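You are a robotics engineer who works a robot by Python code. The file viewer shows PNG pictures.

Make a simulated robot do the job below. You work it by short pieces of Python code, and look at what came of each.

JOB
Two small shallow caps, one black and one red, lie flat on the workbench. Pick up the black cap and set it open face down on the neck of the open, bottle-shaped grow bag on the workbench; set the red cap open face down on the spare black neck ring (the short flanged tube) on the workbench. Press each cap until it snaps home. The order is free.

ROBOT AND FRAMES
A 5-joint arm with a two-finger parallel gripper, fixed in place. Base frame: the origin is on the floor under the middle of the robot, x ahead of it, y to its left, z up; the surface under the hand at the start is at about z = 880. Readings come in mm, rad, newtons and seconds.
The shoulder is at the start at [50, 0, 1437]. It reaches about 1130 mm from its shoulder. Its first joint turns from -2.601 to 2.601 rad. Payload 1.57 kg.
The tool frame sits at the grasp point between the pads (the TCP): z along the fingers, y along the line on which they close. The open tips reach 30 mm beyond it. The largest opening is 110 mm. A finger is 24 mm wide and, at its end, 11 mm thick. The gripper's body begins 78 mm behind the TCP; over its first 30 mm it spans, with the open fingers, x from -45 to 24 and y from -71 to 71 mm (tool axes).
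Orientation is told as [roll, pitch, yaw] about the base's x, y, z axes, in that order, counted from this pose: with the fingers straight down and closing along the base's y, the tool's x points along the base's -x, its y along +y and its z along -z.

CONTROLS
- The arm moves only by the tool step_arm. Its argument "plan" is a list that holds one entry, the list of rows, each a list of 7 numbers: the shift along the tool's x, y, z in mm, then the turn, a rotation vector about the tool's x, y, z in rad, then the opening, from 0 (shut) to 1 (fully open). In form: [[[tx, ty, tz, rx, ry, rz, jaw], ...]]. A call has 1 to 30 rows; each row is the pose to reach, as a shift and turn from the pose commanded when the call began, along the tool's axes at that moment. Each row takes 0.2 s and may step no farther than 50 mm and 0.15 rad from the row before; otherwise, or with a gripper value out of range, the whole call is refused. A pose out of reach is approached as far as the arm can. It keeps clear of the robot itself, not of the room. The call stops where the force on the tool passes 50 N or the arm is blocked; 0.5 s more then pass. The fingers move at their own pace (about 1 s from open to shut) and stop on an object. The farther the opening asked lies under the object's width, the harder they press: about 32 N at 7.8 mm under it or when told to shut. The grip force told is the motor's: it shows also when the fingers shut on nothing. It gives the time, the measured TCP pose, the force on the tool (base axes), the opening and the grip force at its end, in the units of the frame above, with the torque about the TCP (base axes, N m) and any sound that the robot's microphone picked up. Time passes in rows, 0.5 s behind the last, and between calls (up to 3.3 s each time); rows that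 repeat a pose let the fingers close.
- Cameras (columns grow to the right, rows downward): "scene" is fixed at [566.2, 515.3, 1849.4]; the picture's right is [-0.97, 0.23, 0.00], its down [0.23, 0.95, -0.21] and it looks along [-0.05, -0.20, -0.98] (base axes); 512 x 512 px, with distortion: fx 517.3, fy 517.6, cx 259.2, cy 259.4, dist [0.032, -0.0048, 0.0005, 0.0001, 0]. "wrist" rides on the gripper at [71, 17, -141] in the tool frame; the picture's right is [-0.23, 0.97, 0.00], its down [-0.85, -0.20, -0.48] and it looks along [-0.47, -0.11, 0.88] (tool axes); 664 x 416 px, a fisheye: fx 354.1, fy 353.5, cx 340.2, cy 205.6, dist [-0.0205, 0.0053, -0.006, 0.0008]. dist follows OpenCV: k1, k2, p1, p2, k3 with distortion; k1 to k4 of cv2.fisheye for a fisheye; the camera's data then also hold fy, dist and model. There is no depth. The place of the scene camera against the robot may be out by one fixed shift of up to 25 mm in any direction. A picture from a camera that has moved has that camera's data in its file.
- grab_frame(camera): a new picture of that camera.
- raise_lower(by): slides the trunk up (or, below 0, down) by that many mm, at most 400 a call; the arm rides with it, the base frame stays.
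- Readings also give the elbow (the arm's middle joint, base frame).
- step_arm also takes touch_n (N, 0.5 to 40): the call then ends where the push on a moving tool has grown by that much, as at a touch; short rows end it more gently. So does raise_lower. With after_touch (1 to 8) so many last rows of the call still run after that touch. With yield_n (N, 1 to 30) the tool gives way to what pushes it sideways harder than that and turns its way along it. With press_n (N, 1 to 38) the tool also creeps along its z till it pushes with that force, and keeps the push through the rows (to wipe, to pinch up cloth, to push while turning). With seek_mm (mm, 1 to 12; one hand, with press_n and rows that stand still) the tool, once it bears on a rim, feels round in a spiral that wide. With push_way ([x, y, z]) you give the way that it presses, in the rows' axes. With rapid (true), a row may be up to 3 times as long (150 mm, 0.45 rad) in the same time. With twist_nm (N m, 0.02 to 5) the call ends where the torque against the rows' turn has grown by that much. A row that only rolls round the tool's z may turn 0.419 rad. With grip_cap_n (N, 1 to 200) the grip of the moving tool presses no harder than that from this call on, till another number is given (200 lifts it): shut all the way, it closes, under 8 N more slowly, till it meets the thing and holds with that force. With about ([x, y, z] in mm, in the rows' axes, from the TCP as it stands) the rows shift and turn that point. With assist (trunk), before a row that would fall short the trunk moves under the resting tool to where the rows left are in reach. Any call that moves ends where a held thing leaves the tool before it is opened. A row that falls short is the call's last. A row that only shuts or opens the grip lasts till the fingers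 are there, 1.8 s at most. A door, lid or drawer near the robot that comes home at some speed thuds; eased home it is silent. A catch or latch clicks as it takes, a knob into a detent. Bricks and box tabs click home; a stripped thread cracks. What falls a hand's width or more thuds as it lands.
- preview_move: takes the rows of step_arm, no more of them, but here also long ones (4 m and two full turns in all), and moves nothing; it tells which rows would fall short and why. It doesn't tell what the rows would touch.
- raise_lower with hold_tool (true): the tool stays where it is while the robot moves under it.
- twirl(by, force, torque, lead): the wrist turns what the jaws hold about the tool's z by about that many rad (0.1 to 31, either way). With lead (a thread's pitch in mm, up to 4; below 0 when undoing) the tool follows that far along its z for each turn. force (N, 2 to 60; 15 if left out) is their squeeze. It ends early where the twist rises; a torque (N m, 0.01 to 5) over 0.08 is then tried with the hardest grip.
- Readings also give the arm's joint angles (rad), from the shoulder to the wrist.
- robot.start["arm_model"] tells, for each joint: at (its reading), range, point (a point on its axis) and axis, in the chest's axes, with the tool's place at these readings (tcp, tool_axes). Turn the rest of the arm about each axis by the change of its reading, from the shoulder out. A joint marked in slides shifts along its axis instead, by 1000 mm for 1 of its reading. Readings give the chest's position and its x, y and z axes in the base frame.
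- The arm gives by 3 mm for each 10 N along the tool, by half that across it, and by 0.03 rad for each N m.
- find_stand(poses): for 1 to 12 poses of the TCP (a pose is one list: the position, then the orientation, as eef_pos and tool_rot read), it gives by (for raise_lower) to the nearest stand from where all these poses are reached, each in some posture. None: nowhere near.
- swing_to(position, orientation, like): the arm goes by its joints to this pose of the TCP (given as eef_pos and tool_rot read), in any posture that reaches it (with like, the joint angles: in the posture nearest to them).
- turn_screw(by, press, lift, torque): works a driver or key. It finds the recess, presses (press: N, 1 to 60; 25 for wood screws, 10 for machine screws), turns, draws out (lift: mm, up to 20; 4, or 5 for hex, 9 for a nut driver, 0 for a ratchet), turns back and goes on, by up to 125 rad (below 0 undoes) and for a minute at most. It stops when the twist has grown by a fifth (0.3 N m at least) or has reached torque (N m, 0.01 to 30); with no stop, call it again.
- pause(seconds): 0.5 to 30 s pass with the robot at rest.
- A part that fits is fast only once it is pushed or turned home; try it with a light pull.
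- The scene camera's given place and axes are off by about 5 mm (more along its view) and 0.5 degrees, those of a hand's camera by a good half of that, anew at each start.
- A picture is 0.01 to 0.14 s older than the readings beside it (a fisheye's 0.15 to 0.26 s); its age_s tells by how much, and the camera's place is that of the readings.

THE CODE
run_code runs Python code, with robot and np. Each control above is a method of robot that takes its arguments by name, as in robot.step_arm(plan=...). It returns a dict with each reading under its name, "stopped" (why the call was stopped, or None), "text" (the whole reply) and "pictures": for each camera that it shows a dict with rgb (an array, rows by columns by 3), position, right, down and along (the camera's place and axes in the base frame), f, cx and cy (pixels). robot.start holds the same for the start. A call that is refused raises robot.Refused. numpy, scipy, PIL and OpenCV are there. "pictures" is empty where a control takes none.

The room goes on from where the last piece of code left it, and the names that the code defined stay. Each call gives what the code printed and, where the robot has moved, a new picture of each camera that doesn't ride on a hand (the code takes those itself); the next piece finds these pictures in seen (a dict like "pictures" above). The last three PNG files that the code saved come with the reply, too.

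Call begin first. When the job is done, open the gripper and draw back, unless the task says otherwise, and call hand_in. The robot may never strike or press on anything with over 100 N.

Request:
begin()

```text
The code runs in /workdir/runs/start0.
clock: 0.0
eef_pos: [734.9, 354.8, 1198.5]
tool_rot: [0.0, 0.0, 0.0]
ft_force: [0.2, 0.6, 0.6]
wrist_torque: [-0.04, -0.02, 0.0]
width: 110.0
gripper_force: 0.0
joint angles: [-0.478, 0.0, 0.0, 0.251, 0.0, -1.571, 0.478]
elbow: [649.3, 309.6, 1437.8]
trunk travel left (down, up): [-932.0, 38.0]
chest position: [-0.2, 0.1, 1436.4]
chest axes: [[1.0, -0.0002, 0.0001], [0.0002, 1.0, 0.0], [-0.0001, 0.0, 1.0]]
at 0 s; pictures: scene
```

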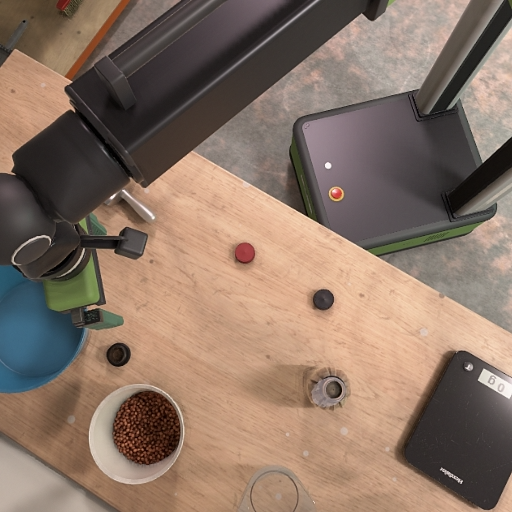

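```python
import pprint
from PIL import Image
s=robot.start
for k,v in s.items():
    if k!='pictures': print(k, ':', v)
for k,v in s['pictures'].items():
    print(k,{a:b for a,b in v.items() if a!='rgb'})
r=robot.grab_frame(camera='wrist')
print(r['text'])
w=r['pictures']['wrist']
print({a:b for a,b in w.items() if a!='rgb'})
Image.fromarray(w['rgb']).resize((1328,832),Image.LANCZOS).save('w.png')
Image.fromarray(s['pictures']['scene']['rgb']).resize((1280,1280),Image.LANCZOS).save('s.png')
```

```text
stopped : None
text : clock: 0.0
eef_pos: [734.9, 354.8, 1198.5]
tool_rot: [0.0, 0.0, 0.0]
ft_force: [0.2, 0.6, 0.6]
wrist_torque: [-0.04, -0.02, 0.0]
width: 110.0
gripper_force: 0.0
joint angles: [-0.478, 0.0, 0.0, 0.251, 0.0, -1.571, 0.478]
elbow: [649.3, 309.6, 1437.8]
trunk travel left (down, up): [-932.0, 38.0]
chest position: [-0.2, 0.1, 1436.4]
chest axes: [[1.0, -0.0002, 0.0001], [0.0002, 1.0, 0.0], [-0.0001, 0.0, 1.0]]
clock : 0.0
eef_pos : [734.9, 354.8, 1198.5]
tool_rot : [0.0, 0.0, 0.0]
ft_force : [0.2, 0.6, 0.6]
wrist_torque : [-0.04, -0.02, 0.0]
width : 110.0
gripper_force : 0.0
joint angles : [-0.478, 0.0, 0.0, 0.251, 0.0, -1.571, 0.478]
elbow : [649.3, 309.6, 1437.8]
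trunk travel left (down, up) : [-932.0, 38.0]
chest position : [-0.2, 0.1, 1436.4]
chest axes : [[1.0, -0.0002, 0.0001], [0.0002, 1.0, 0.0], [-0.0001, 0.0, 1.0]]
arm_model : {'at': [-0.47874, 0.0, 0.0, 0.25168, 0.0, -1.5708, 0.47892], 'range': [[-2.56563, 2.56563], [0.0, 0.0], [0.0, 0.0], [0.0, 0.38397], [-2.86234, 2.86234], [-2.00713, 2.00713], [-3.00197, 3.00197]], 'point': [[50.1, -0.1, -109.9], [50.1, -0.1, 0.1], [405.2, 184.2, 0.1], [646.4, 309.4, 0.1], [646.4, 309.4, 0.1], [735.1, 355.4, 0.1], [735.1, 355.4, -64.9]], 'axis': [[-0.0001, 0.0, -1.0], [0.0, 0.0, 0.0], [0.0, 0.0, 0.0], [0.8876, 0.4606, 0.0], [0.8876, 0.4606, 0.0], [0.4606, -0.8876, 0.0], [-0.0001, 0.0, -1.0]], 'slides': [False, False, False, True, False, False, False], 'tcp': [735.1, 355.4, -237.9], 'tool_axes': [[-1.0, 0.0002, 0.0001], [0.0002, 1.0, 0.0], [-0.0001, 0.0, -1.0]]}
scene {'position': array([ 566.2,  515.3, 1849.4]), 'right': array([-0.973 ,  0.2307,  0.    ]), 'down': array([ 0.2258,  0.9523, -0.2052]), 'along': array([-0.0473, -0.1996, -0.9787]), 'f': 517.3, 'cx': 259.2, 'cy': 259.4, 'fy': 517.6, 'dist': array([ 0.032 , -0.0048,  0.0005,  0.0001,  0.    ]), 'model': 'radial', 'age_s': 0.069}
wrist {'position': array([ 664.3,  371.2, 1339.9]), 'right': array([ 2.270e-01,  9.739e-01, -5.000e-04]), 'down': array([ 0.8552, -0.1991,  0.4786]), 'along': array([ 0.466, -0.109, -0.878]), 'f': 354.1, 'cx': 340.2, 'cy': 205.6, 'fy': 353.5, 'dist': array([-0.0205,  0.0053, -0.006 ,  0.0008]), 'model': 'fisheye', 'age_s': 0.199}
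taken
{'position': array([ 664.3,  371.2, 1339.9]), 'right': array([ 2.270e-01,  9.739e-01, -5.000e-04]), 'down': array([ 0.8552, -0.1991,  0.4786]), 'along': array([ 0.466, -0.109, -0.878]), 'f': 354.1, 'cx': 340.2, 'cy': 205.6, 'fy': 353.5, 'dist': array([-0.0205,  0.0053, -0.006 ,  0.0008]), 'model': 'fisheye', 'age_s': 0.199}
at 0 s; pictures: w.png, s.png
```

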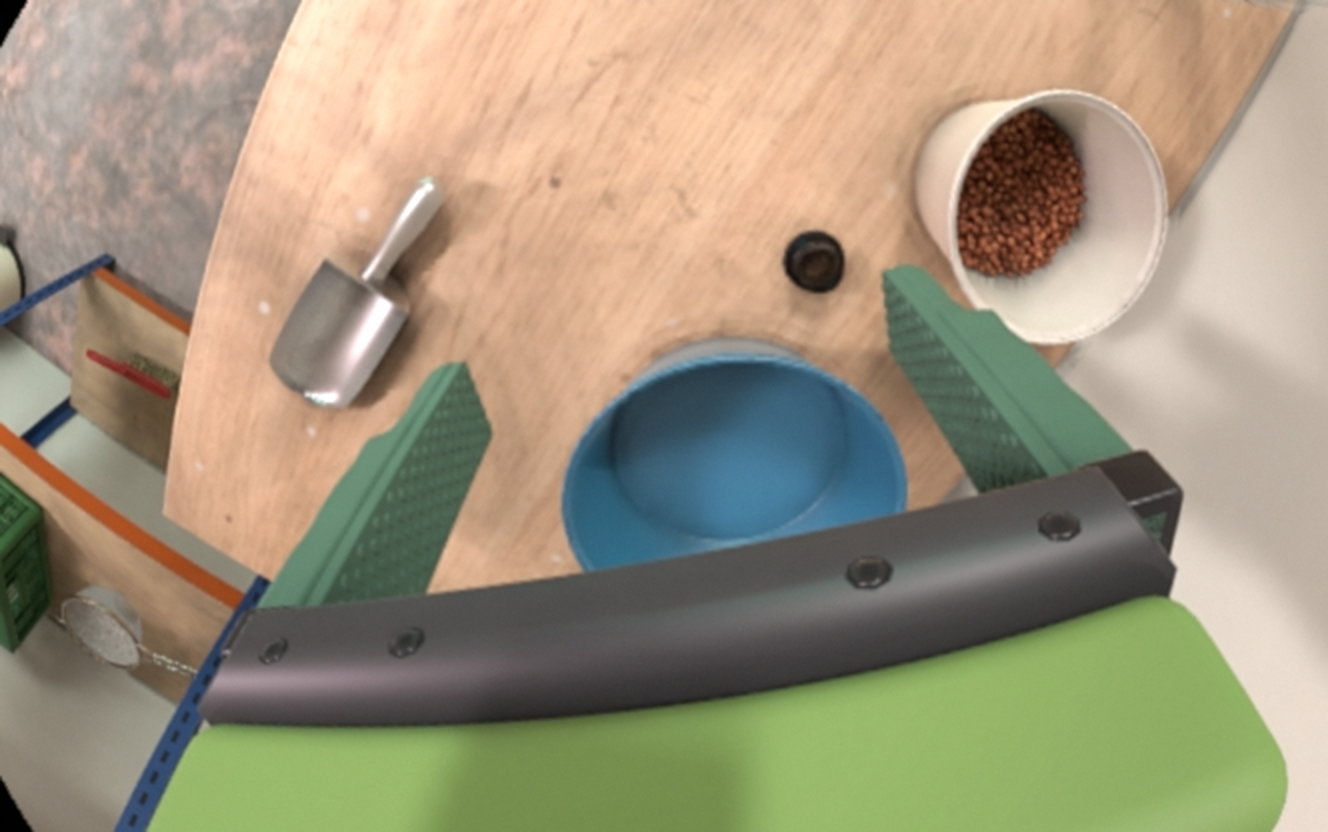

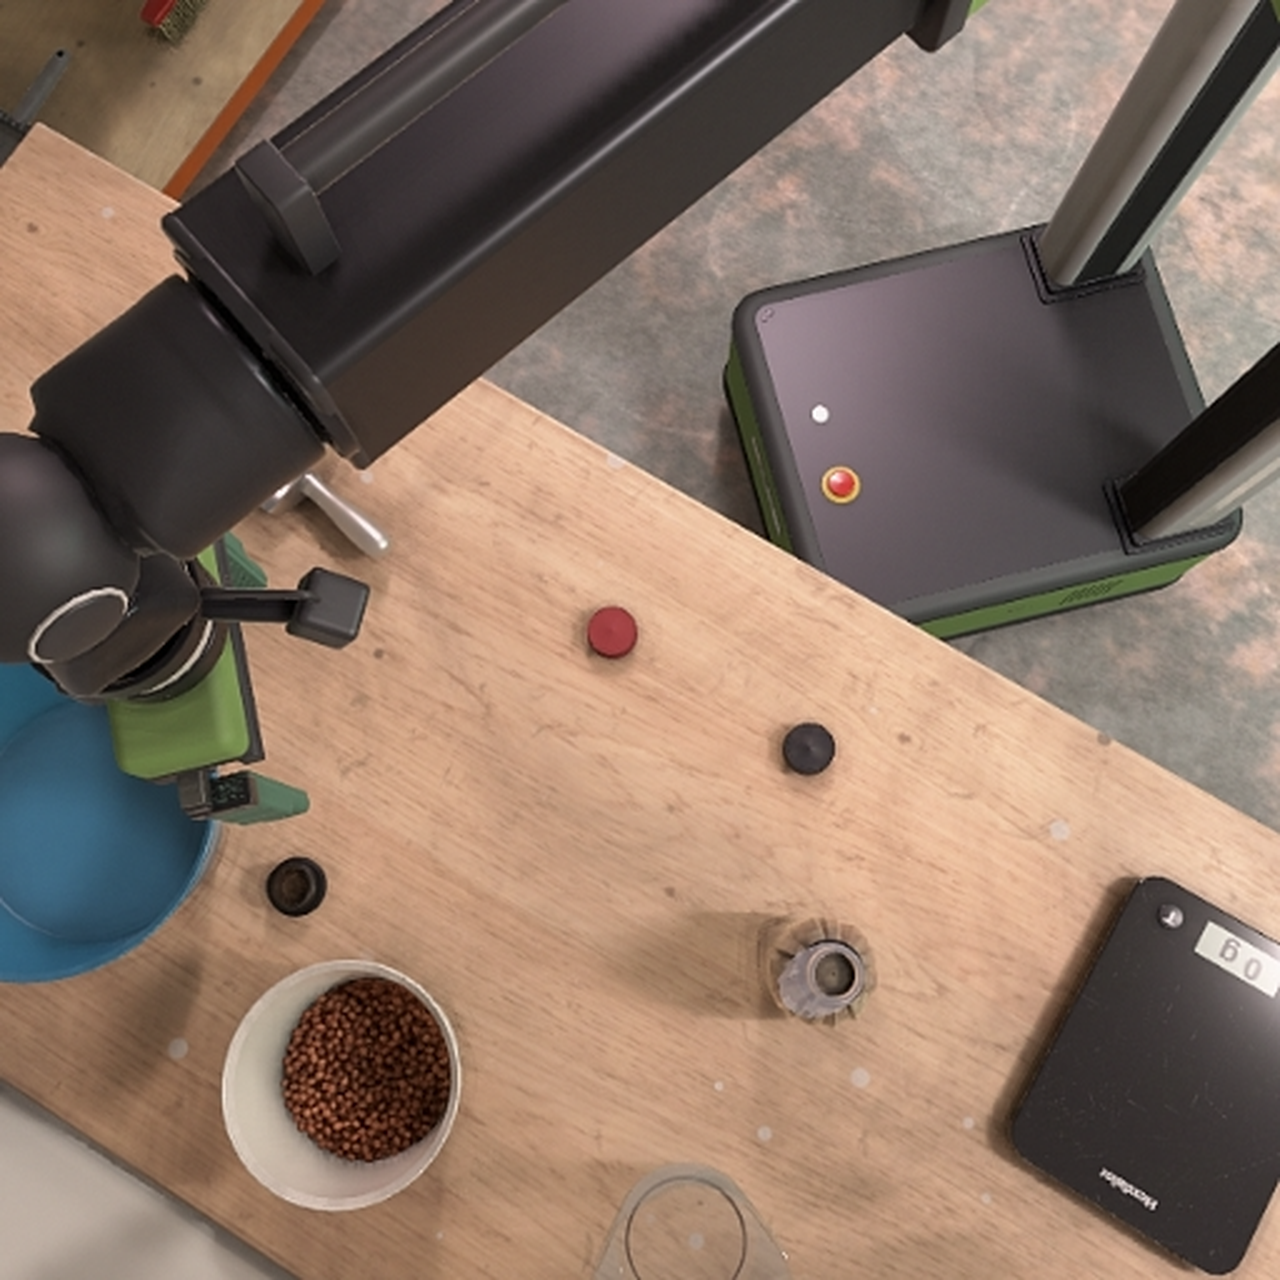

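```python
import cv2
from scipy.spatial.transform import Rotation as Rot
def ray(cam,u,v):
    K=np.array([[cam['f'],0,cam['cx']],[0,cam['fy'],cam['cy']],[0,0,1.]])
    p=np.array([[[u,v]]],float)
    if cam['model']=='fisheye':
        q=cv2.fisheye.undistortPoints(p,K,np.array(cam['dist'],float).reshape(4,1))[0,0]
    else:
        q=cv2.undistortPoints(p,K,np.array(cam['dist'],float))[0,0]
    d=q[0]*np.array(cam['right'])+q[1]*np.array(cam['down'])+np.array(cam['along'])
    return d/np.linalg.norm(d)
def onz(cam,u,v,z):
    d=ray(cam,u,v);p=np.array(cam['position'])
    return p+d*(z-p[2])/d[2]
def proj(cam,P):
    P=np.atleast_2d(np.array(P,float))-np.array(cam['position'])
    X=np.stack([P@np.array(cam['right']),P@np.array(cam['down']),P@np.array(cam['along'])],1)
    K=np.array([[cam['f'],0,cam['cx']],[0,cam['fy'],cam['cy']],[0,0,1.]])
    if cam['model']=='fisheye':
        return cv2.fisheye.projectPoints(X.reshape(-1,1,3),np.zeros(3),np.zeros(3),K,np.array(cam['dist'],float).reshape(4,1))[0].reshape(-1,2)
    return cv2.projectPoints(X.reshape(-1,1,3),np.zeros(3),np.zeros(3),K,np.array(cam['dist'],float))[0].reshape(-1,2)
sc0=s['pictures']['scene']
for n,(u,v),z in [('red',(245,252.5),892),('black',(323.5,299),892),('ring',(118.5,354.5),890),('bag',(334,388),1000),('bagbase',(322,386),880),('tub',(136.5,434),1000),('bowl',(10,330),950)]:
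    print(n,onz(sc0,u,v,z).round(1))
print('ring w',onz(w,407,131,890))
print(robot.preview_move(plan=[[[0,0,100,0,0,0,1]]])['text'])
print(robot.preview_move(plan=[[[0,0,20,0,0,0,1]]])['text'])
print(robot.preview_move(plan=[[[200,0,0,0,0,0,1]]])['text'])
im=Image.fromarray(sc0['rgb'])
im.crop((290,350,370,430)).resize((800,800),Image.BICUBIC).save('a.png')
im.crop((220,230,350,330)).resize((1040,800),Image.BICUBIC).save('b.png')
```

```text
red [543.  300.8 892. ]
black [420.9 420.8 892. ]
ring [809.5 432.4 890. ]
bag [ 457.6  572.7 1000. ]
bagbase [462.5 572.4 880. ]
tub [ 775.4  568.3 1000. ]
bowl [966.9 353.5 950. ]
ring w [812.87132018 427.71587392 890.        ]
would fall short: row 1 (row 1: the arm can't take that pose from this posture; short by 99.0 mm and 0.0 rad; the last pose is in reach with the trunk moved by -100.0 mm; with assist the robot looks for a place from which the rows are in reach)
would fall short: row 1 (row 1: the arm can't take that pose from this posture; short by 20.0 mm and 0.0 rad; no clear posture reaches the last pose from here; with assist the robot looks for a place from which the rows are in reach)
every row is in reach
at 0 s; pictures: scene, a.png, b.png
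```

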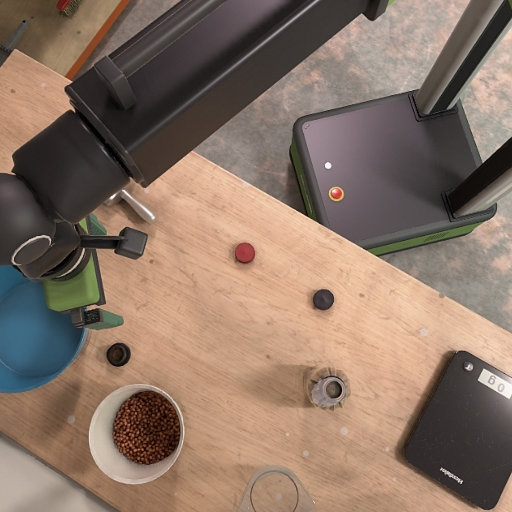

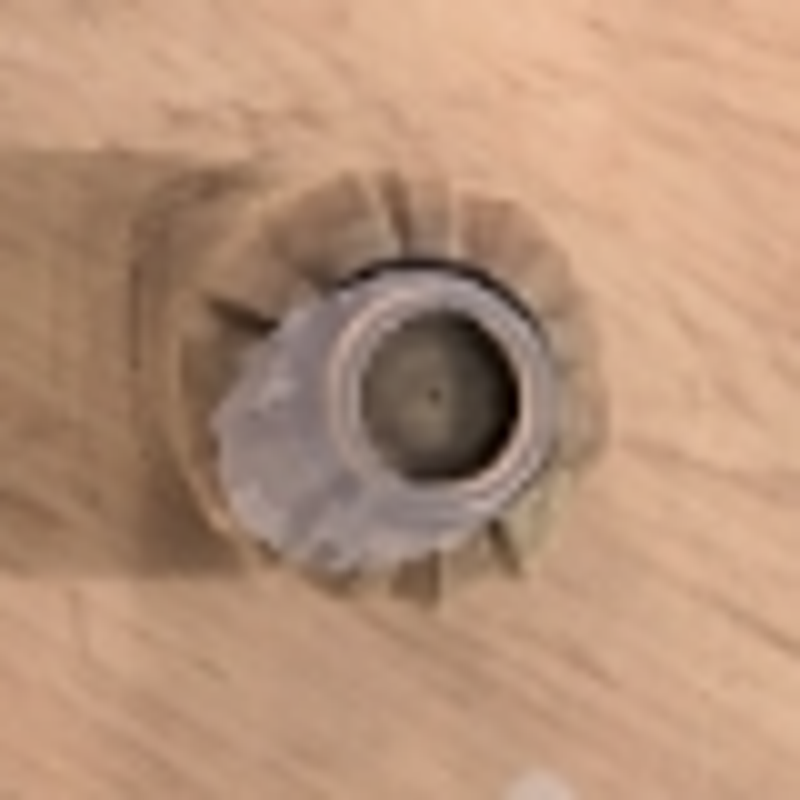

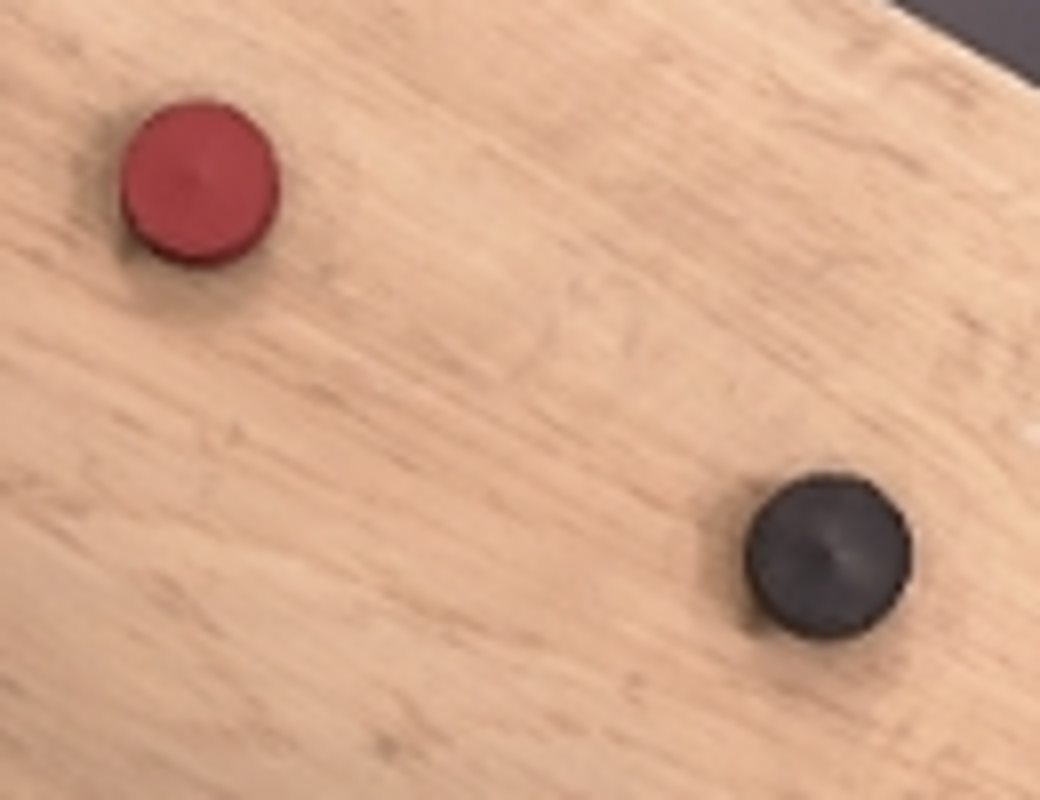

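```python
R0=np.diag([-1.,1,-1])
def Rof(rpy): return Rot.from_euler('xyz',rpy).as_matrix()@R0
st={'r':s,'jaw':1.0}
def show(r):
    print({k:r[k] for k in ['clock','eef_pos','tool_rot','ft_force','wrist_torque','width','gripper_force','joint angles','stopped'] if k in r})
def upd(r,verbose=True,full=False):
    if 'eef_pos' in r: st['r']=r
    if full: print(r['text'])
    elif verbose: show(r)
    return r
def pose():
    r=st['r'];return np.array(r['eef_pos'],float),Rof(r['tool_rot'])
def rows_to(P,rpy,jaw=None,step=25,astep=0.1,hold=1):
    p,R=pose()
    if jaw is None: jaw=st['jaw']
    P=np.array([p[i] if P[i] is None else P[i] for i in range(3)],float)
    t=R.T@(P-p); rv=Rot.from_matrix(R.T@Rof(rpy)).as_rotvec()
    n=int(max(1,np.ceil(np.linalg.norm(t)/step),np.ceil(np.linalg.norm(rv)/astep)))
    rows=[[*(t*k/n),*(rv*k/n),jaw] for k in range(1,n+1)]
    rows+= [rows[-1]]*hold
    return [[float(x) for x in r] for r in rows]
def go(x,y,yaw,jaw=None,z=None,roll=0,pitch=0,step=25,astep=0.1,**kw):
    rows=rows_to([x,y,z],[roll,pitch,yaw],jaw,step,astep)
    if jaw is not None: st['jaw']=jaw
    return upd(robot.step_arm(plan=[rows],**kw))
def toz(z,**kw):
    return upd(robot.raise_lower(by=float(z-pose()[0][2]),**kw))
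shots={}
def snap(name,cam='wrist',scale=2,save=True):
    c=robot.grab_frame(camera=cam)['pictures'][cam]
    c=dict(c); c['tcp']=pose()[0]; c['rpy']=list(st['r']['tool_rot'])
    shots[name]=c
    if save:
        im=Image.fromarray(c['rgb']); im.resize((im.width*scale,im.height*scale),Image.BICUBIC).save(name+'.png')
    return c
go(520,420,0.75)
snap('v1')
```

```text
{'clock': 2.4, 'eef_pos': [521.8, 420.5, 1199.0], 'tool_rot': [-0.001, -0.003, 0.75], 'ft_force': [0.5, -0.8, -0.3], 'wrist_torque': [0.0, -0.01, 0.0], 'width': 110.0, 'gripper_force': 0.0, 'joint angles': [-0.728, 0.0, 0.0, 0.11, -0.002, -1.566, -0.023], 'stopped': None}
at 2 s; pictures: scene, v1.png
```

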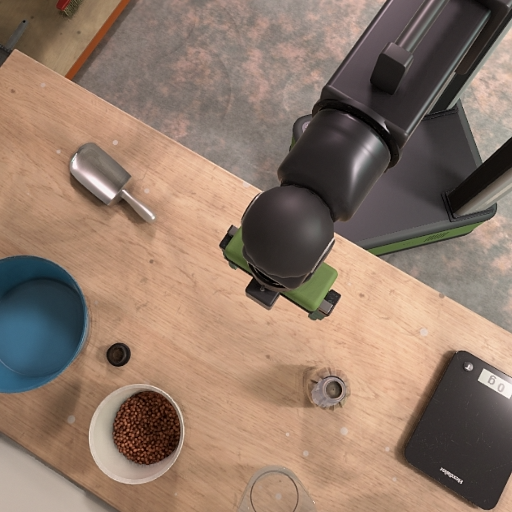

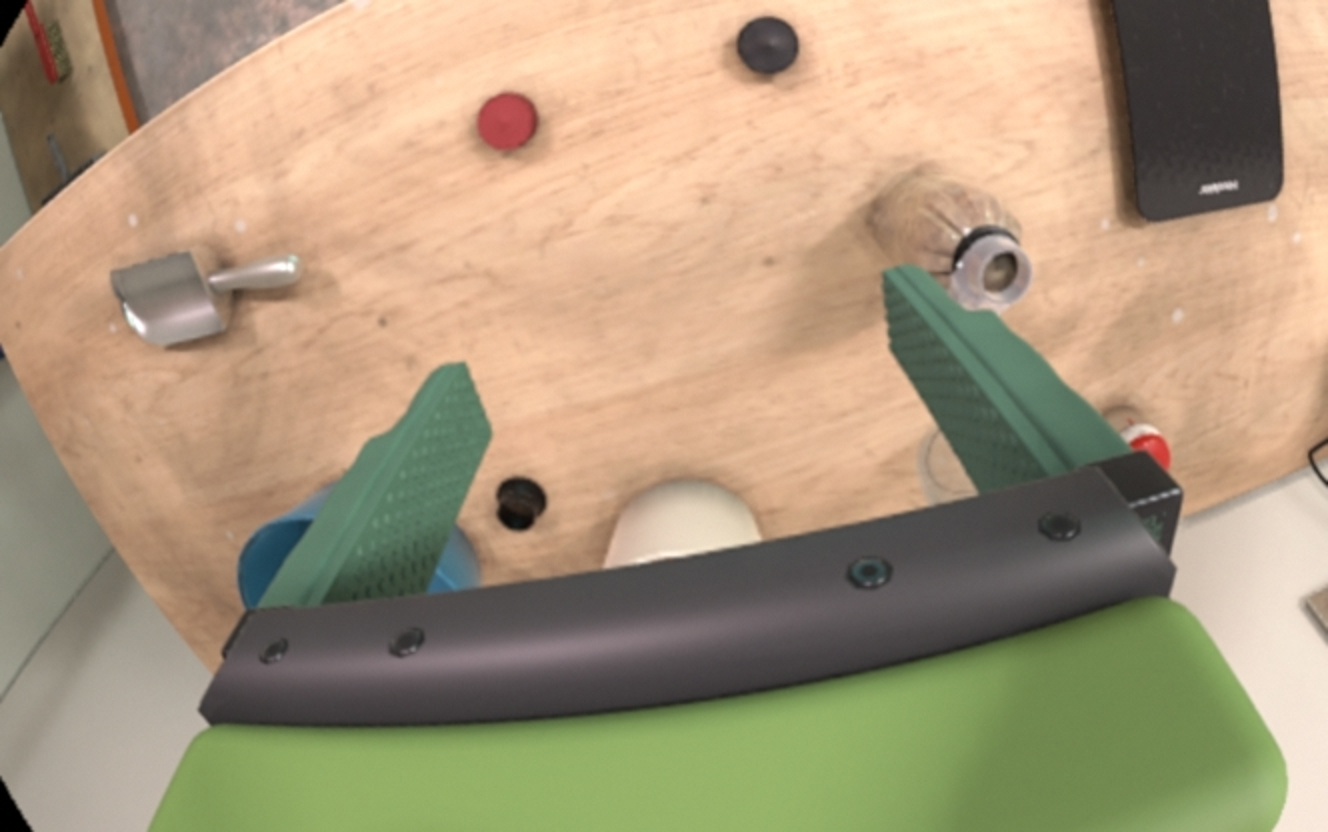

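```python
def tri(obs):
    A=np.zeros((3,3));b=np.zeros(3)
    L=[]
    for c,u,v in obs:
        d=ray(c,u,v);M=np.eye(3)-np.outer(d,d);A+=M;b+=M@np.array(c['position']);L.append((M,np.array(c['position'])))
    P=np.linalg.solve(A,b)
    return P.round(1),[round(float(np.linalg.norm(M@(P-p))),1) for M,p in L]
v1=shots['v1']
print(tri([(v1,500,135.5),(sc0,333.5,389)]))
print(tri([(v1,253.5,60),(sc0,245,252.5)]))
print(tri([(v1,384,22),(sc0,323.5,299)]))
def crop(c,u,v,h,name,S=800,hw=None):
    hw=hw or h
    im=Image.fromarray(c['rgb']).crop((int(u-hw),int(v-h),int(u+hw),int(v+h)))
    k=S/(2*h)
    im.resize((int(im.width*k),int(im.height*k)),Image.BICUBIC).save(name+'.png')
crop(v1,480,120,50,'a')
```

```text
(array([ 460.5,  573. , 1015.3]), [0.2, 0.2])
(array([542.8, 306.6, 906.4]), [2.6, 2.6])
(array([424.8, 422.8, 914.5]), [0.5, 0.5])
at 2 s; pictures: a.png
```

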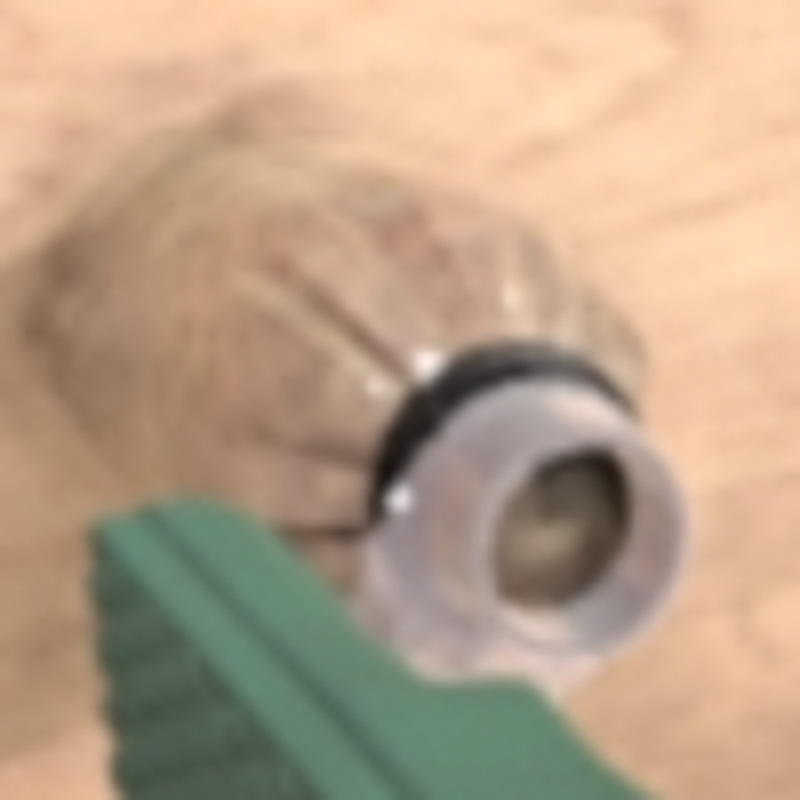

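```python
go(460,573,0.95)
snap('v2')
toz(1110)
snap('v3')
```

```text
{'clock': 4.6, 'eef_pos': [457.3, 574.5, 1198.5], 'tool_rot': [-0.003, 0.004, 0.95], 'ft_force': [0.2, 0.1, 0.8], 'wrist_torque': [0.01, 0.02, 0.02], 'width': 110.0, 'gripper_force': 0.1, 'joint angles': [-0.955, 0.0, 0.0, 0.185, -0.002, -1.574, 0.005], 'stopped': None}
{'clock': 6.0, 'eef_pos': [457.2, 574.2, 1108.6], 'tool_rot': [-0.003, 0.004, 0.95], 'ft_force': [0.0, -0.3, 0.1], 'wrist_torque': [-0.04, 0.02, 0.0], 'width': 110.0, 'gripper_force': 0.1, 'joint angles': [-0.955, 0.0, 0.0, 0.185, -0.002, -1.574, 0.005], 'stopped': None}
at 6 s; pictures: scene, v2.png, v3.png
```

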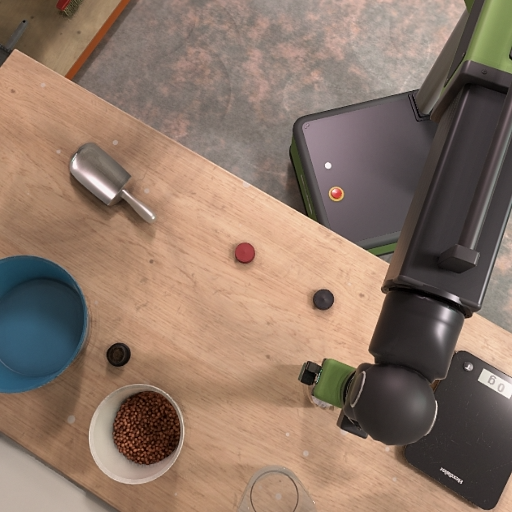

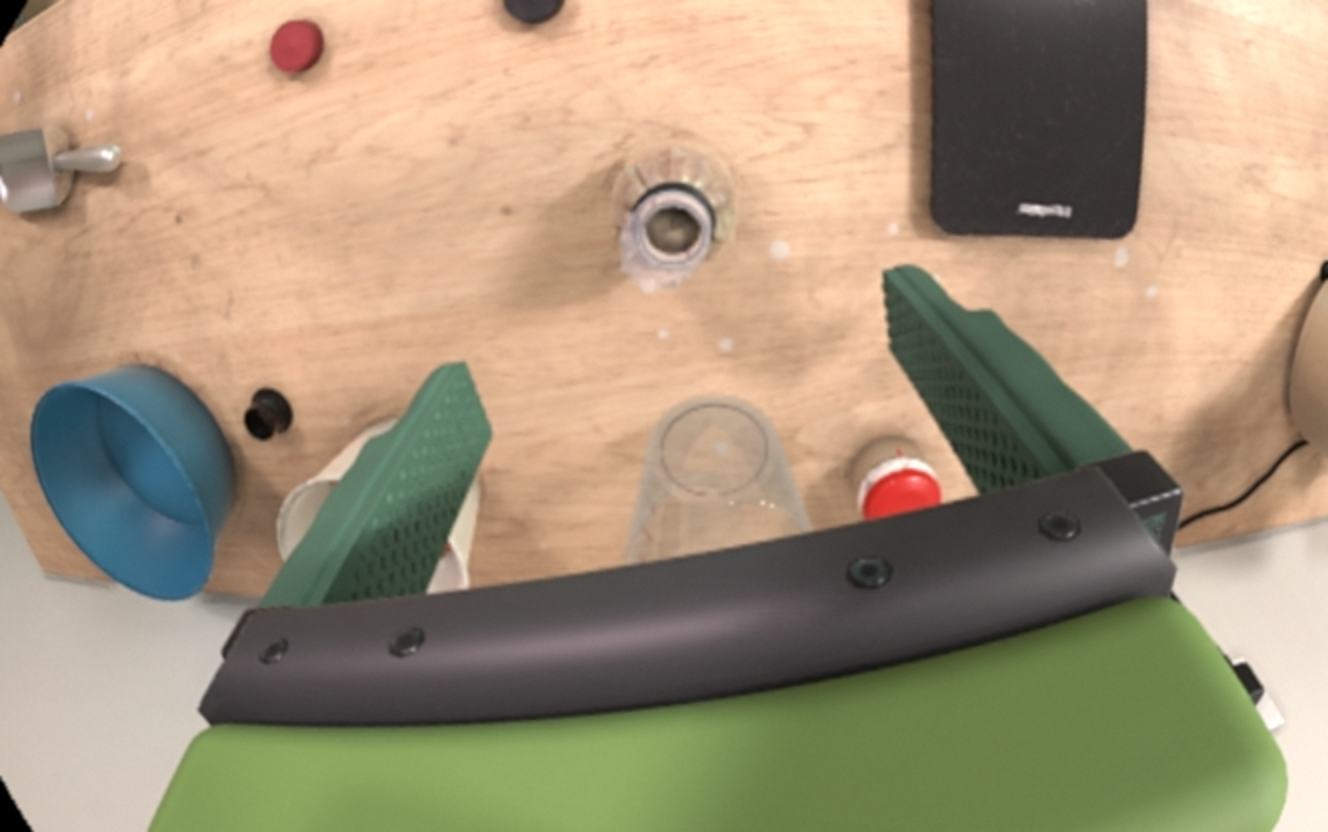

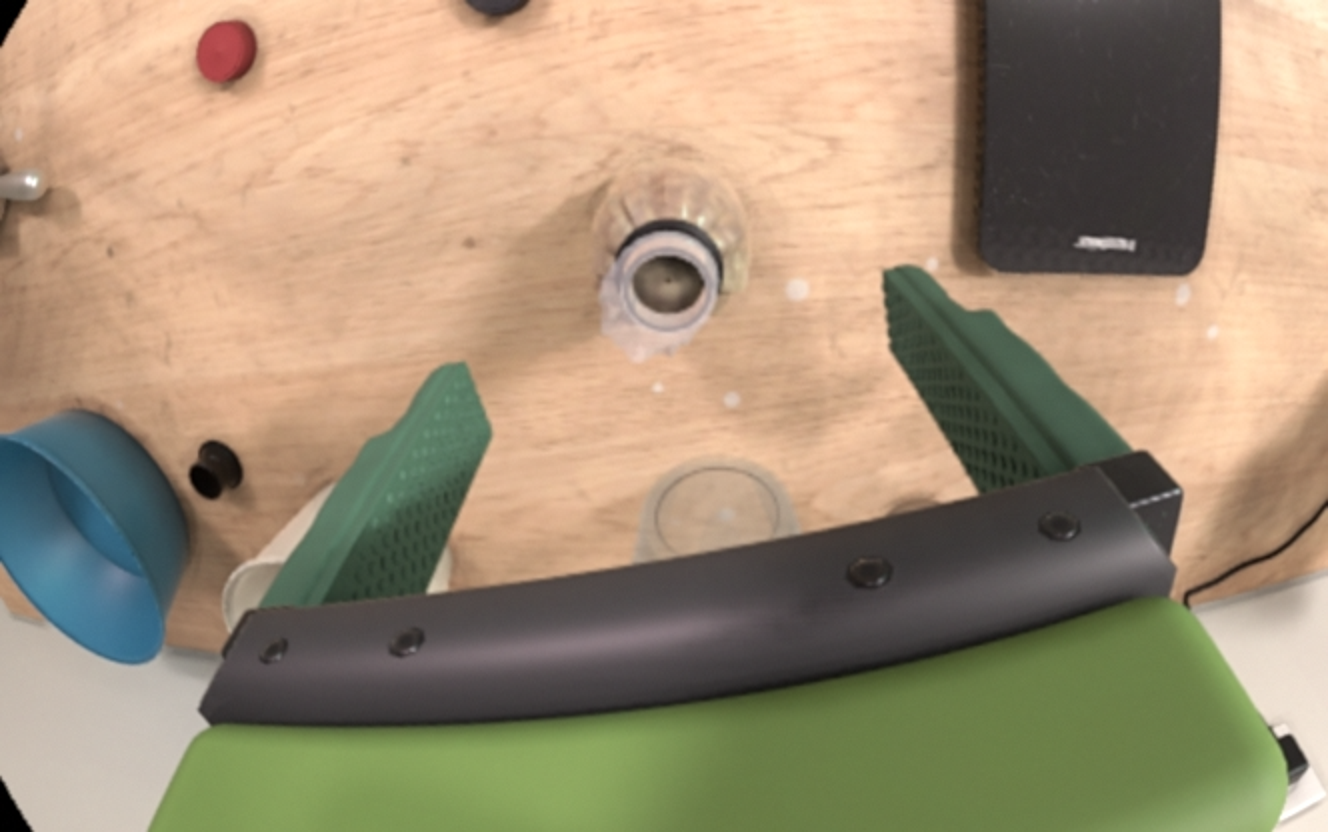

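```python
toz(1085)
for i,yw in enumerate([0.95,2.3,3.6,0.95,-0.45,-1.7]):
    p=pose()[0]
    if yw==3.6:
        go(460,573,3.1,astep=0.14); yw=3.6
    if i==3:
        go(460,573,2.0,astep=0.14)
    go(460,573,yw,astep=0.14)
    snap('n%d'%i,save=False)
def montage(names,P,h,S,fn,cols=3):
    ims=[]
    for n in names:
        c=shots[n];u,v=proj(c,P)[0]
        u=int(round(u));v=int(round(v))
        ims.append(Image.fromarray(c['rgb']).crop((u-h,v-h,u+h,v+h)).resize((S,S),Image.BICUBIC))
        print(n,'origin',u-h,v-h,'scale',S/(2*h))
    rows=(len(ims)+cols-1)//cols
    M=Image.new('RGB',(S*min(cols,len(ims)),S*rows))
    for i,im in enumerate(ims): M.paste(im,((i%cols)*S,(i//cols)*S))
    M.save(fn)
montage(['n%d'%i for i in range(6)],[460,573,1015],50,500,'m.png')
```

```text
{'clock': 7.0, 'eef_pos': [457.8, 574.2, 1085.6], 'tool_rot': [-0.003, 0.004, 0.95], 'ft_force': [0.0, -0.5, 0.4], 'wrist_torque': [0.0, -0.03, -0.02], 'width': 110.0, 'gripper_force': 0.0, 'joint angles': [-0.955, 0.0, 0.0, 0.185, -0.002, -1.574, 0.005], 'stopped': None}
{'clock': 7.5, 'eef_pos': [458.4, 572.6, 1086.3], 'tool_rot': [0.002, -0.003, 0.95], 'ft_force': [-0.3, -0.5, 0.2], 'wrist_torque': [-0.02, 0.01, -0.01], 'width': 110.0, 'gripper_force': 0.1, 'joint angles': [-0.951, 0.0, 0.0, 0.183, 0.002, -1.567, 0.002], 'stopped': None}
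{'clock': 10.1, 'eef_pos': [461.0, 572.7, 1087.3], 'tool_rot': [0.0, 0.0, 2.301], 'ft_force': [0.4, 0.1, -0.9], 'wrist_torque': [0.01, -0.01, -0.01], 'width': 110.0, 'gripper_force': 0.0, 'joint angles': [-0.948, 0.0, 0.0, 0.185, 0.0, -1.571, -1.353], 'stopped': None}
{'clock': 11.7, 'eef_pos': [460.0, 573.6, 1086.0], 'tool_rot': [-0.001, -0.002, 3.097], 'ft_force': [0.9, -0.7, -0.2], 'wrist_torque': [0.01, 0.0, 0.0], 'width': 110.0, 'gripper_force': 0.1, 'joint angles': [-0.951, 0.0, 0.0, 0.185, 0.0, -1.571, -2.147], 'stopped': None}
{'clock': 13.1, 'eef_pos': [458.8, 573.9, 1087.5], 'tool_rot': [0.002, 0.0, -2.678], 'ft_force': [0.3, -0.6, 0.2], 'wrist_torque': [0.01, 0.02, 0.01], 'width': 110.0, 'gripper_force': 0.0, 'joint angles': [-0.951, 0.0, 0.0, 0.185, -0.002, -1.571, -2.653], 'stopped': None}
{'clock': 16.0, 'eef_pos': [460.9, 572.5, 1085.4], 'tool_rot': [0.001, -0.002, 1.994], 'ft_force': [0.2, 0.1, 0.2], 'wrist_torque': [0.01, -0.01, 0.04], 'width': 110.0, 'gripper_force': 0.0, 'joint angles': [-0.948, 0.0, 0.0, 0.185, 0.002, -1.571, -1.047], 'stopped': None}
{'clock': 18.0, 'eef_pos': [461.1, 572.2, 1085.9], 'tool_rot': [-0.002, -0.003, 0.955], 'ft_force': [0.2, 0.3, -0.4], 'wrist_torque': [0.02, -0.03, 0.03], 'width': 110.0, 'gripper_force': 0.1, 'joint angles': [-0.949, 0.0, 0.0, 0.185, -0.002, -1.569, -0.005], 'stopped': None}
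{'clock': 20.8, 'eef_pos': [458.5, 574.2, 1086.2], 'tool_rot': [-0.004, 0.003, -0.456], 'ft_force': [0.1, 0.2, 0.3], 'wrist_torque': [0.01, -0.04, -0.03], 'width': 110.0, 'gripper_force': 0.0, 'joint angles': [-0.951, 0.0, 0.0, 0.187, 0.002, -1.574, 1.405], 'stopped': None}
{'clock': 23.1, 'eef_pos': [461.9, 572.1, 1086.1], 'tool_rot': [0.001, 0.0, -1.701], 'ft_force': [0.8, 0.2, -0.8], 'wrist_torque': [-0.01, -0.01, 0.05], 'width': 110.0, 'gripper_force': 0.1, 'joint angles': [-0.948, 0.0, 0.0, 0.185, 0.0, -1.571, 2.649], 'stopped': None}
n0 origin 288 96 scale 5.0
n1 origin 292 95 scale 5.0
n2 origin 292 94 scale 5.0
n3 origin 289 97 scale 5.0
n4 origin 290 98 scale 5.0
n5 origin 290 95 scale 5.0
at 23 s; pictures: scene, m.png
```

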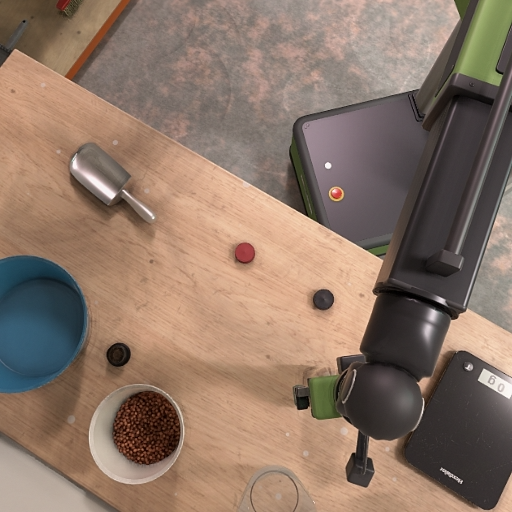

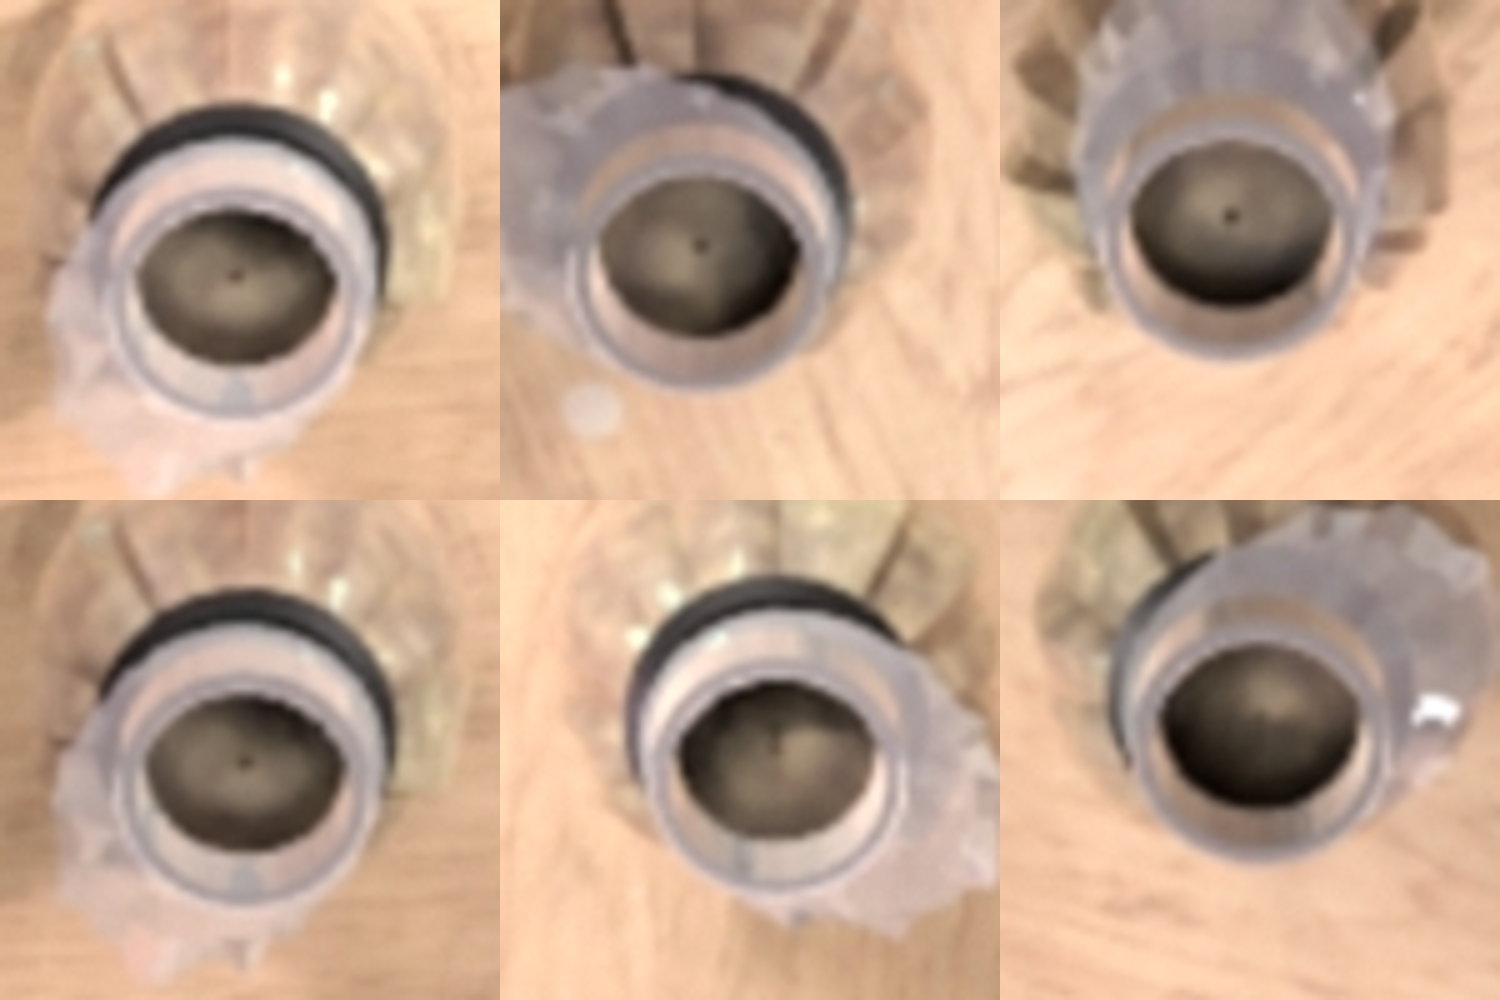

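```python
from scipy.optimize import least_squares
w0=dict(w); w0['tcp']=np.array(s['eef_pos']); w0['rpy']=[0,0,0]; shots['w0']=w0
for n,c in shots.items():
    R=Rof(c['rpy'])
    print(n,(R.T@(np.array(c['position'])-c['tcp'])).round(2),(R.T@np.array(c['along'])).round(4),(R.T@np.array(c['right'])).round(4))
# mask of gripper in the wrist view (open)
mask=np.full((416,664),255,np.uint8)
cv2.fillPoly(mask,[np.array([[60,416],[122,296],[180,212],[220,172],[242,172],[256,218],[228,285],[476,238],[436,178],[432,126],[466,124],[505,148],[570,216],[600,236],[602,295],[664,380],[664,416]])],0)
def ortho(c,z,x0=150,y0=100,W=900,H=900,res=1.0):
    xs,ys=np.meshgrid(x0+np.arange(W)*res,y0+np.arange(H)*res)
    P=np.stack([xs.ravel(),ys.ravel(),np.full(xs.size,z)],1)
    uv=proj(c,P).astype(np.float32)
    front=((P-np.array(c['position']))@np.array(c['along']))>20
    uv[~front]=-100
    mx=uv[:,0].reshape(H,W);my=uv[:,1].reshape(H,W)
    im=cv2.remap(c['rgb'],mx,my,cv2.INTER_CUBIC)
    m=cv2.remap(mask if c['model']=='fisheye' else np.full(c['rgb'].shape[:2],255,np.uint8),mx,my,cv2.INTER_NEAREST)
    return im,m
O={n:ortho(c,880) for n,c in shots.items()}
M=np.vstack([np.hstack([O[n][0] for n in ['v1','n0']]),np.hstack([O[n][0] for n in ['n2','n4']])])
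Image.fromarray(M).resize((1400,1400)).save('m.png')
```

```text
v1 [  72.06   16.68 -140.73] [-0.4691 -0.1098  0.8763] [-0.225   0.9743  0.0016]
v2 [  72.17   16.85 -141.56] [-0.4663 -0.1079  0.8781] [-0.2278  0.9737 -0.0012]
v3 [  69.91   17.11 -142.07] [-0.4654 -0.1073  0.8786] [-0.2285  0.9736 -0.002 ]
n0 [  70.07   16.87 -142.38] [-0.4666 -0.1102  0.8777] [-0.228   0.9737  0.0011]
n1 [  70.24   16.44 -140.8 ] [-0.4665 -0.1101  0.8776] [-2.294e-01  9.733e-01  3.000e-04]
n2 [  71.06   16.69 -140.87] [-0.4663 -0.1101  0.8778] [-0.228   0.9737  0.0011]
n3 [  71.03   18.98 -141.15] [-0.4644 -0.1091  0.8789] [-2.280e-01  9.736e-01  4.000e-04]
n4 [  70.37   16.92 -141.26] [-0.4675 -0.1086  0.8772] [-2.270e-01  9.739e-01 -5.000e-04]
n5 [  71.15   15.13 -141.88] [-0.4664 -0.1101  0.8777] [-0.2275  0.9738  0.0014]
w0 [  70.6   16.4 -141.4] [-0.466 -0.109  0.878] [-2.270e-01  9.739e-01  5.000e-04]
at 23 s; pictures: m.png
```

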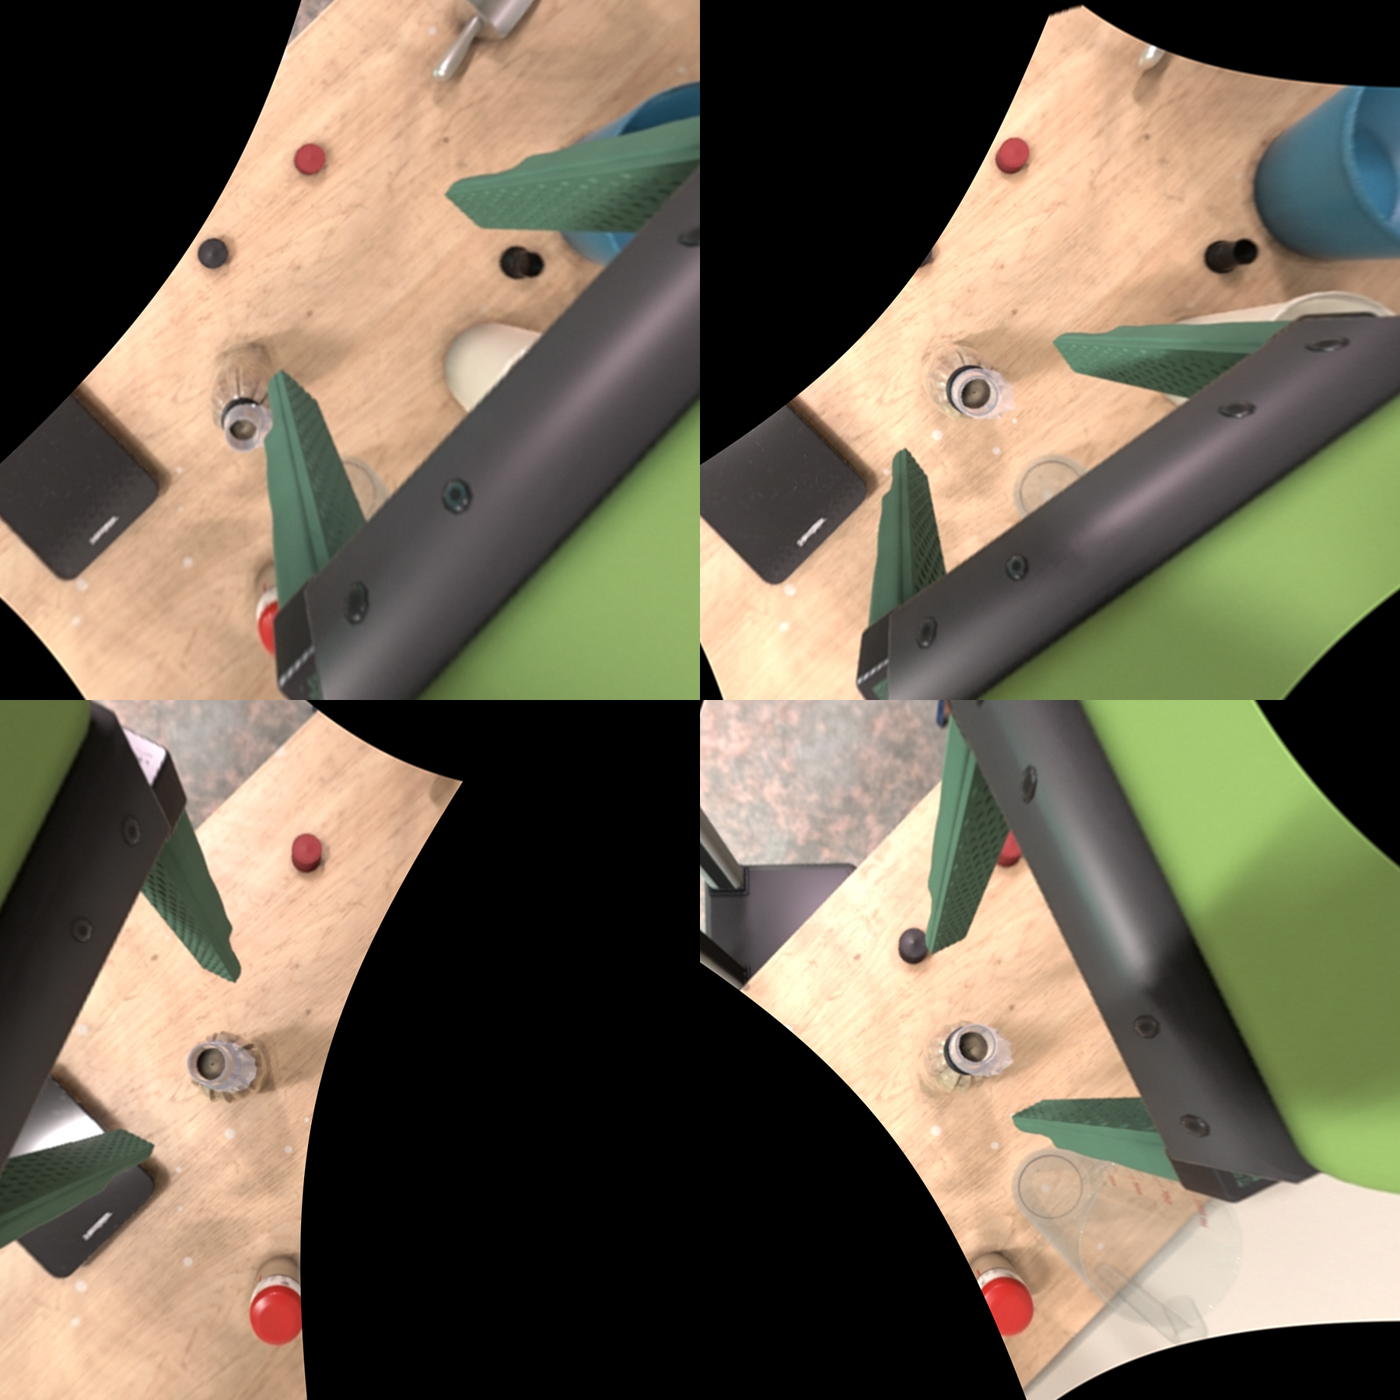

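```python
go(460,573,-0.4,astep=0.14)
go(424,420,0.85,astep=0.14)
snap('b0',save=False)
toz(985)
snap('b1',save=False)
go(424,420,2.2,astep=0.14); snap('b2',save=False)
go(424,420,0.85,astep=0.14); 
go(424,420,-0.7,astep=0.14); snap('b3',save=False)
go(544,302,-0.7,astep=0.14); snap('r0',save=False)
go(544,302,0.55,astep=0.14); snap('r1',save=False)
go(544,302,2.1,astep=0.14); snap('r2',save=False)
montage(['b1','b2','b3'],[424,420,895],50,500,'m.png')
montage(['r0','r1','r2'],[544,302,895],50,500,'m2.png')
Image.fromarray(np.vstack([np.hstack([shots[n]['rgb'] for n in ['b1','b2']]),np.hstack([shots[n]['rgb'] for n in ['b3','r0']])])).save('m3.png')
```

```text
{'clock': 25.6, 'eef_pos': [457.7, 573.2, 1087.1], 'tool_rot': [0.003, -0.002, -0.39], 'ft_force': [-0.6, 0.0, 0.2], 'wrist_torque': [-0.01, -0.03, -0.03], 'width': 110.0, 'gripper_force': 0.1, 'joint angles': [-0.953, 0.0, 0.0, 0.183, -0.002, -1.567, 1.346], 'stopped': None}
{'clock': 28.2, 'eef_pos': [424.7, 420.3, 1085.9], 'tool_rot': [0.001, 0.007, 0.846], 'ft_force': [0.4, 0.9, 0.4], 'wrist_torque': [-0.01, -0.01, -0.03], 'width': 110.0, 'gripper_force': 0.0, 'joint angles': [-0.843, 0.0, 0.0, 0.045, 0.0, -1.578, -0.005], 'stopped': None}
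{'clock': 29.8, 'eef_pos': [424.5, 419.8, 985.7], 'tool_rot': [0.001, 0.007, 0.846], 'ft_force': [-0.5, -0.7, -0.2], 'wrist_torque': [-0.02, -0.01, 0.01], 'width': 110.0, 'gripper_force': 0.1, 'joint angles': [-0.843, 0.0, 0.0, 0.045, 0.0, -1.578, -0.003], 'stopped': None}
{'clock': 32.3, 'eef_pos': [424.2, 420.2, 985.9], 'tool_rot': [-0.007, -0.003, 2.199], 'ft_force': [-0.6, -0.3, 0.1], 'wrist_torque': [0.0, 0.03, 0.0], 'width': 110.0, 'gripper_force': 0.1, 'joint angles': [-0.843, 0.0, 0.0, 0.042, 0.002, -1.566, -1.356], 'stopped': None}
{'clock': 34.8, 'eef_pos': [424.0, 420.0, 985.9], 'tool_rot': [-0.004, 0.004, 0.849], 'ft_force': [-0.1, -0.5, -0.4], 'wrist_torque': [0.03, 0.0, 0.0], 'width': 110.0, 'gripper_force': 0.1, 'joint angles': [-0.845, 0.0, 0.0, 0.044, -0.003, -1.574, -0.003], 'stopped': None}
{'clock': 37.6, 'eef_pos': [423.9, 419.0, 986.1], 'tool_rot': [-0.002, 0.003, -0.698], 'ft_force': [0.2, 0.0, -0.7], 'wrist_torque': [-0.01, 0.0, 0.02], 'width': 110.0, 'gripper_force': 0.0, 'joint angles': [-0.843, 0.0, 0.0, 0.044, 0.002, -1.573, 1.543], 'stopped': None}
{'clock': 39.5, 'eef_pos': [543.2, 304.9, 985.9], 'tool_rot': [0.004, 0.0, -0.704], 'ft_force': [0.6, -0.2, 0.7], 'wrist_torque': [0.01, 0.03, 0.02], 'width': 110.0, 'gripper_force': 0.0, 'joint angles': [-0.553, 0.0, 0.0, 0.058, 0.002, -1.567, 1.257], 'stopped': None}
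{'clock': 41.8, 'eef_pos': [544.8, 300.5, 985.8], 'tool_rot': [0.0, -0.002, 0.549], 'ft_force': [-0.7, 0.3, 0.9], 'wrist_torque': [0.01, 0.01, 0.0], 'width': 110.0, 'gripper_force': 0.1, 'joint angles': [-0.546, 0.0, 0.0, 0.059, 0.0, -1.569, -0.003], 'stopped': None}
{'clock': 44.8, 'eef_pos': [543.4, 302.3, 986.0], 'tool_rot': [0.004, 0.004, 2.106], 'ft_force': [-1.2, -0.3, 0.2], 'wrist_torque': [0.0, 0.0, -0.02], 'width': 110.0, 'gripper_force': 0.0, 'joint angles': [-0.55, 0.0, 0.0, 0.059, -0.003, -1.574, -1.557], 'stopped': None}
b1 origin 289 89 scale 5.0
b2 origin 293 86 scale 5.0
b3 origin 290 88 scale 5.0
r0 origin 290 91 scale 5.0
r1 origin 292 86 scale 5.0
r2 origin 291 87 scale 5.0
at 45 s; pictures: scene, m.png, m2.png, m3.png
```

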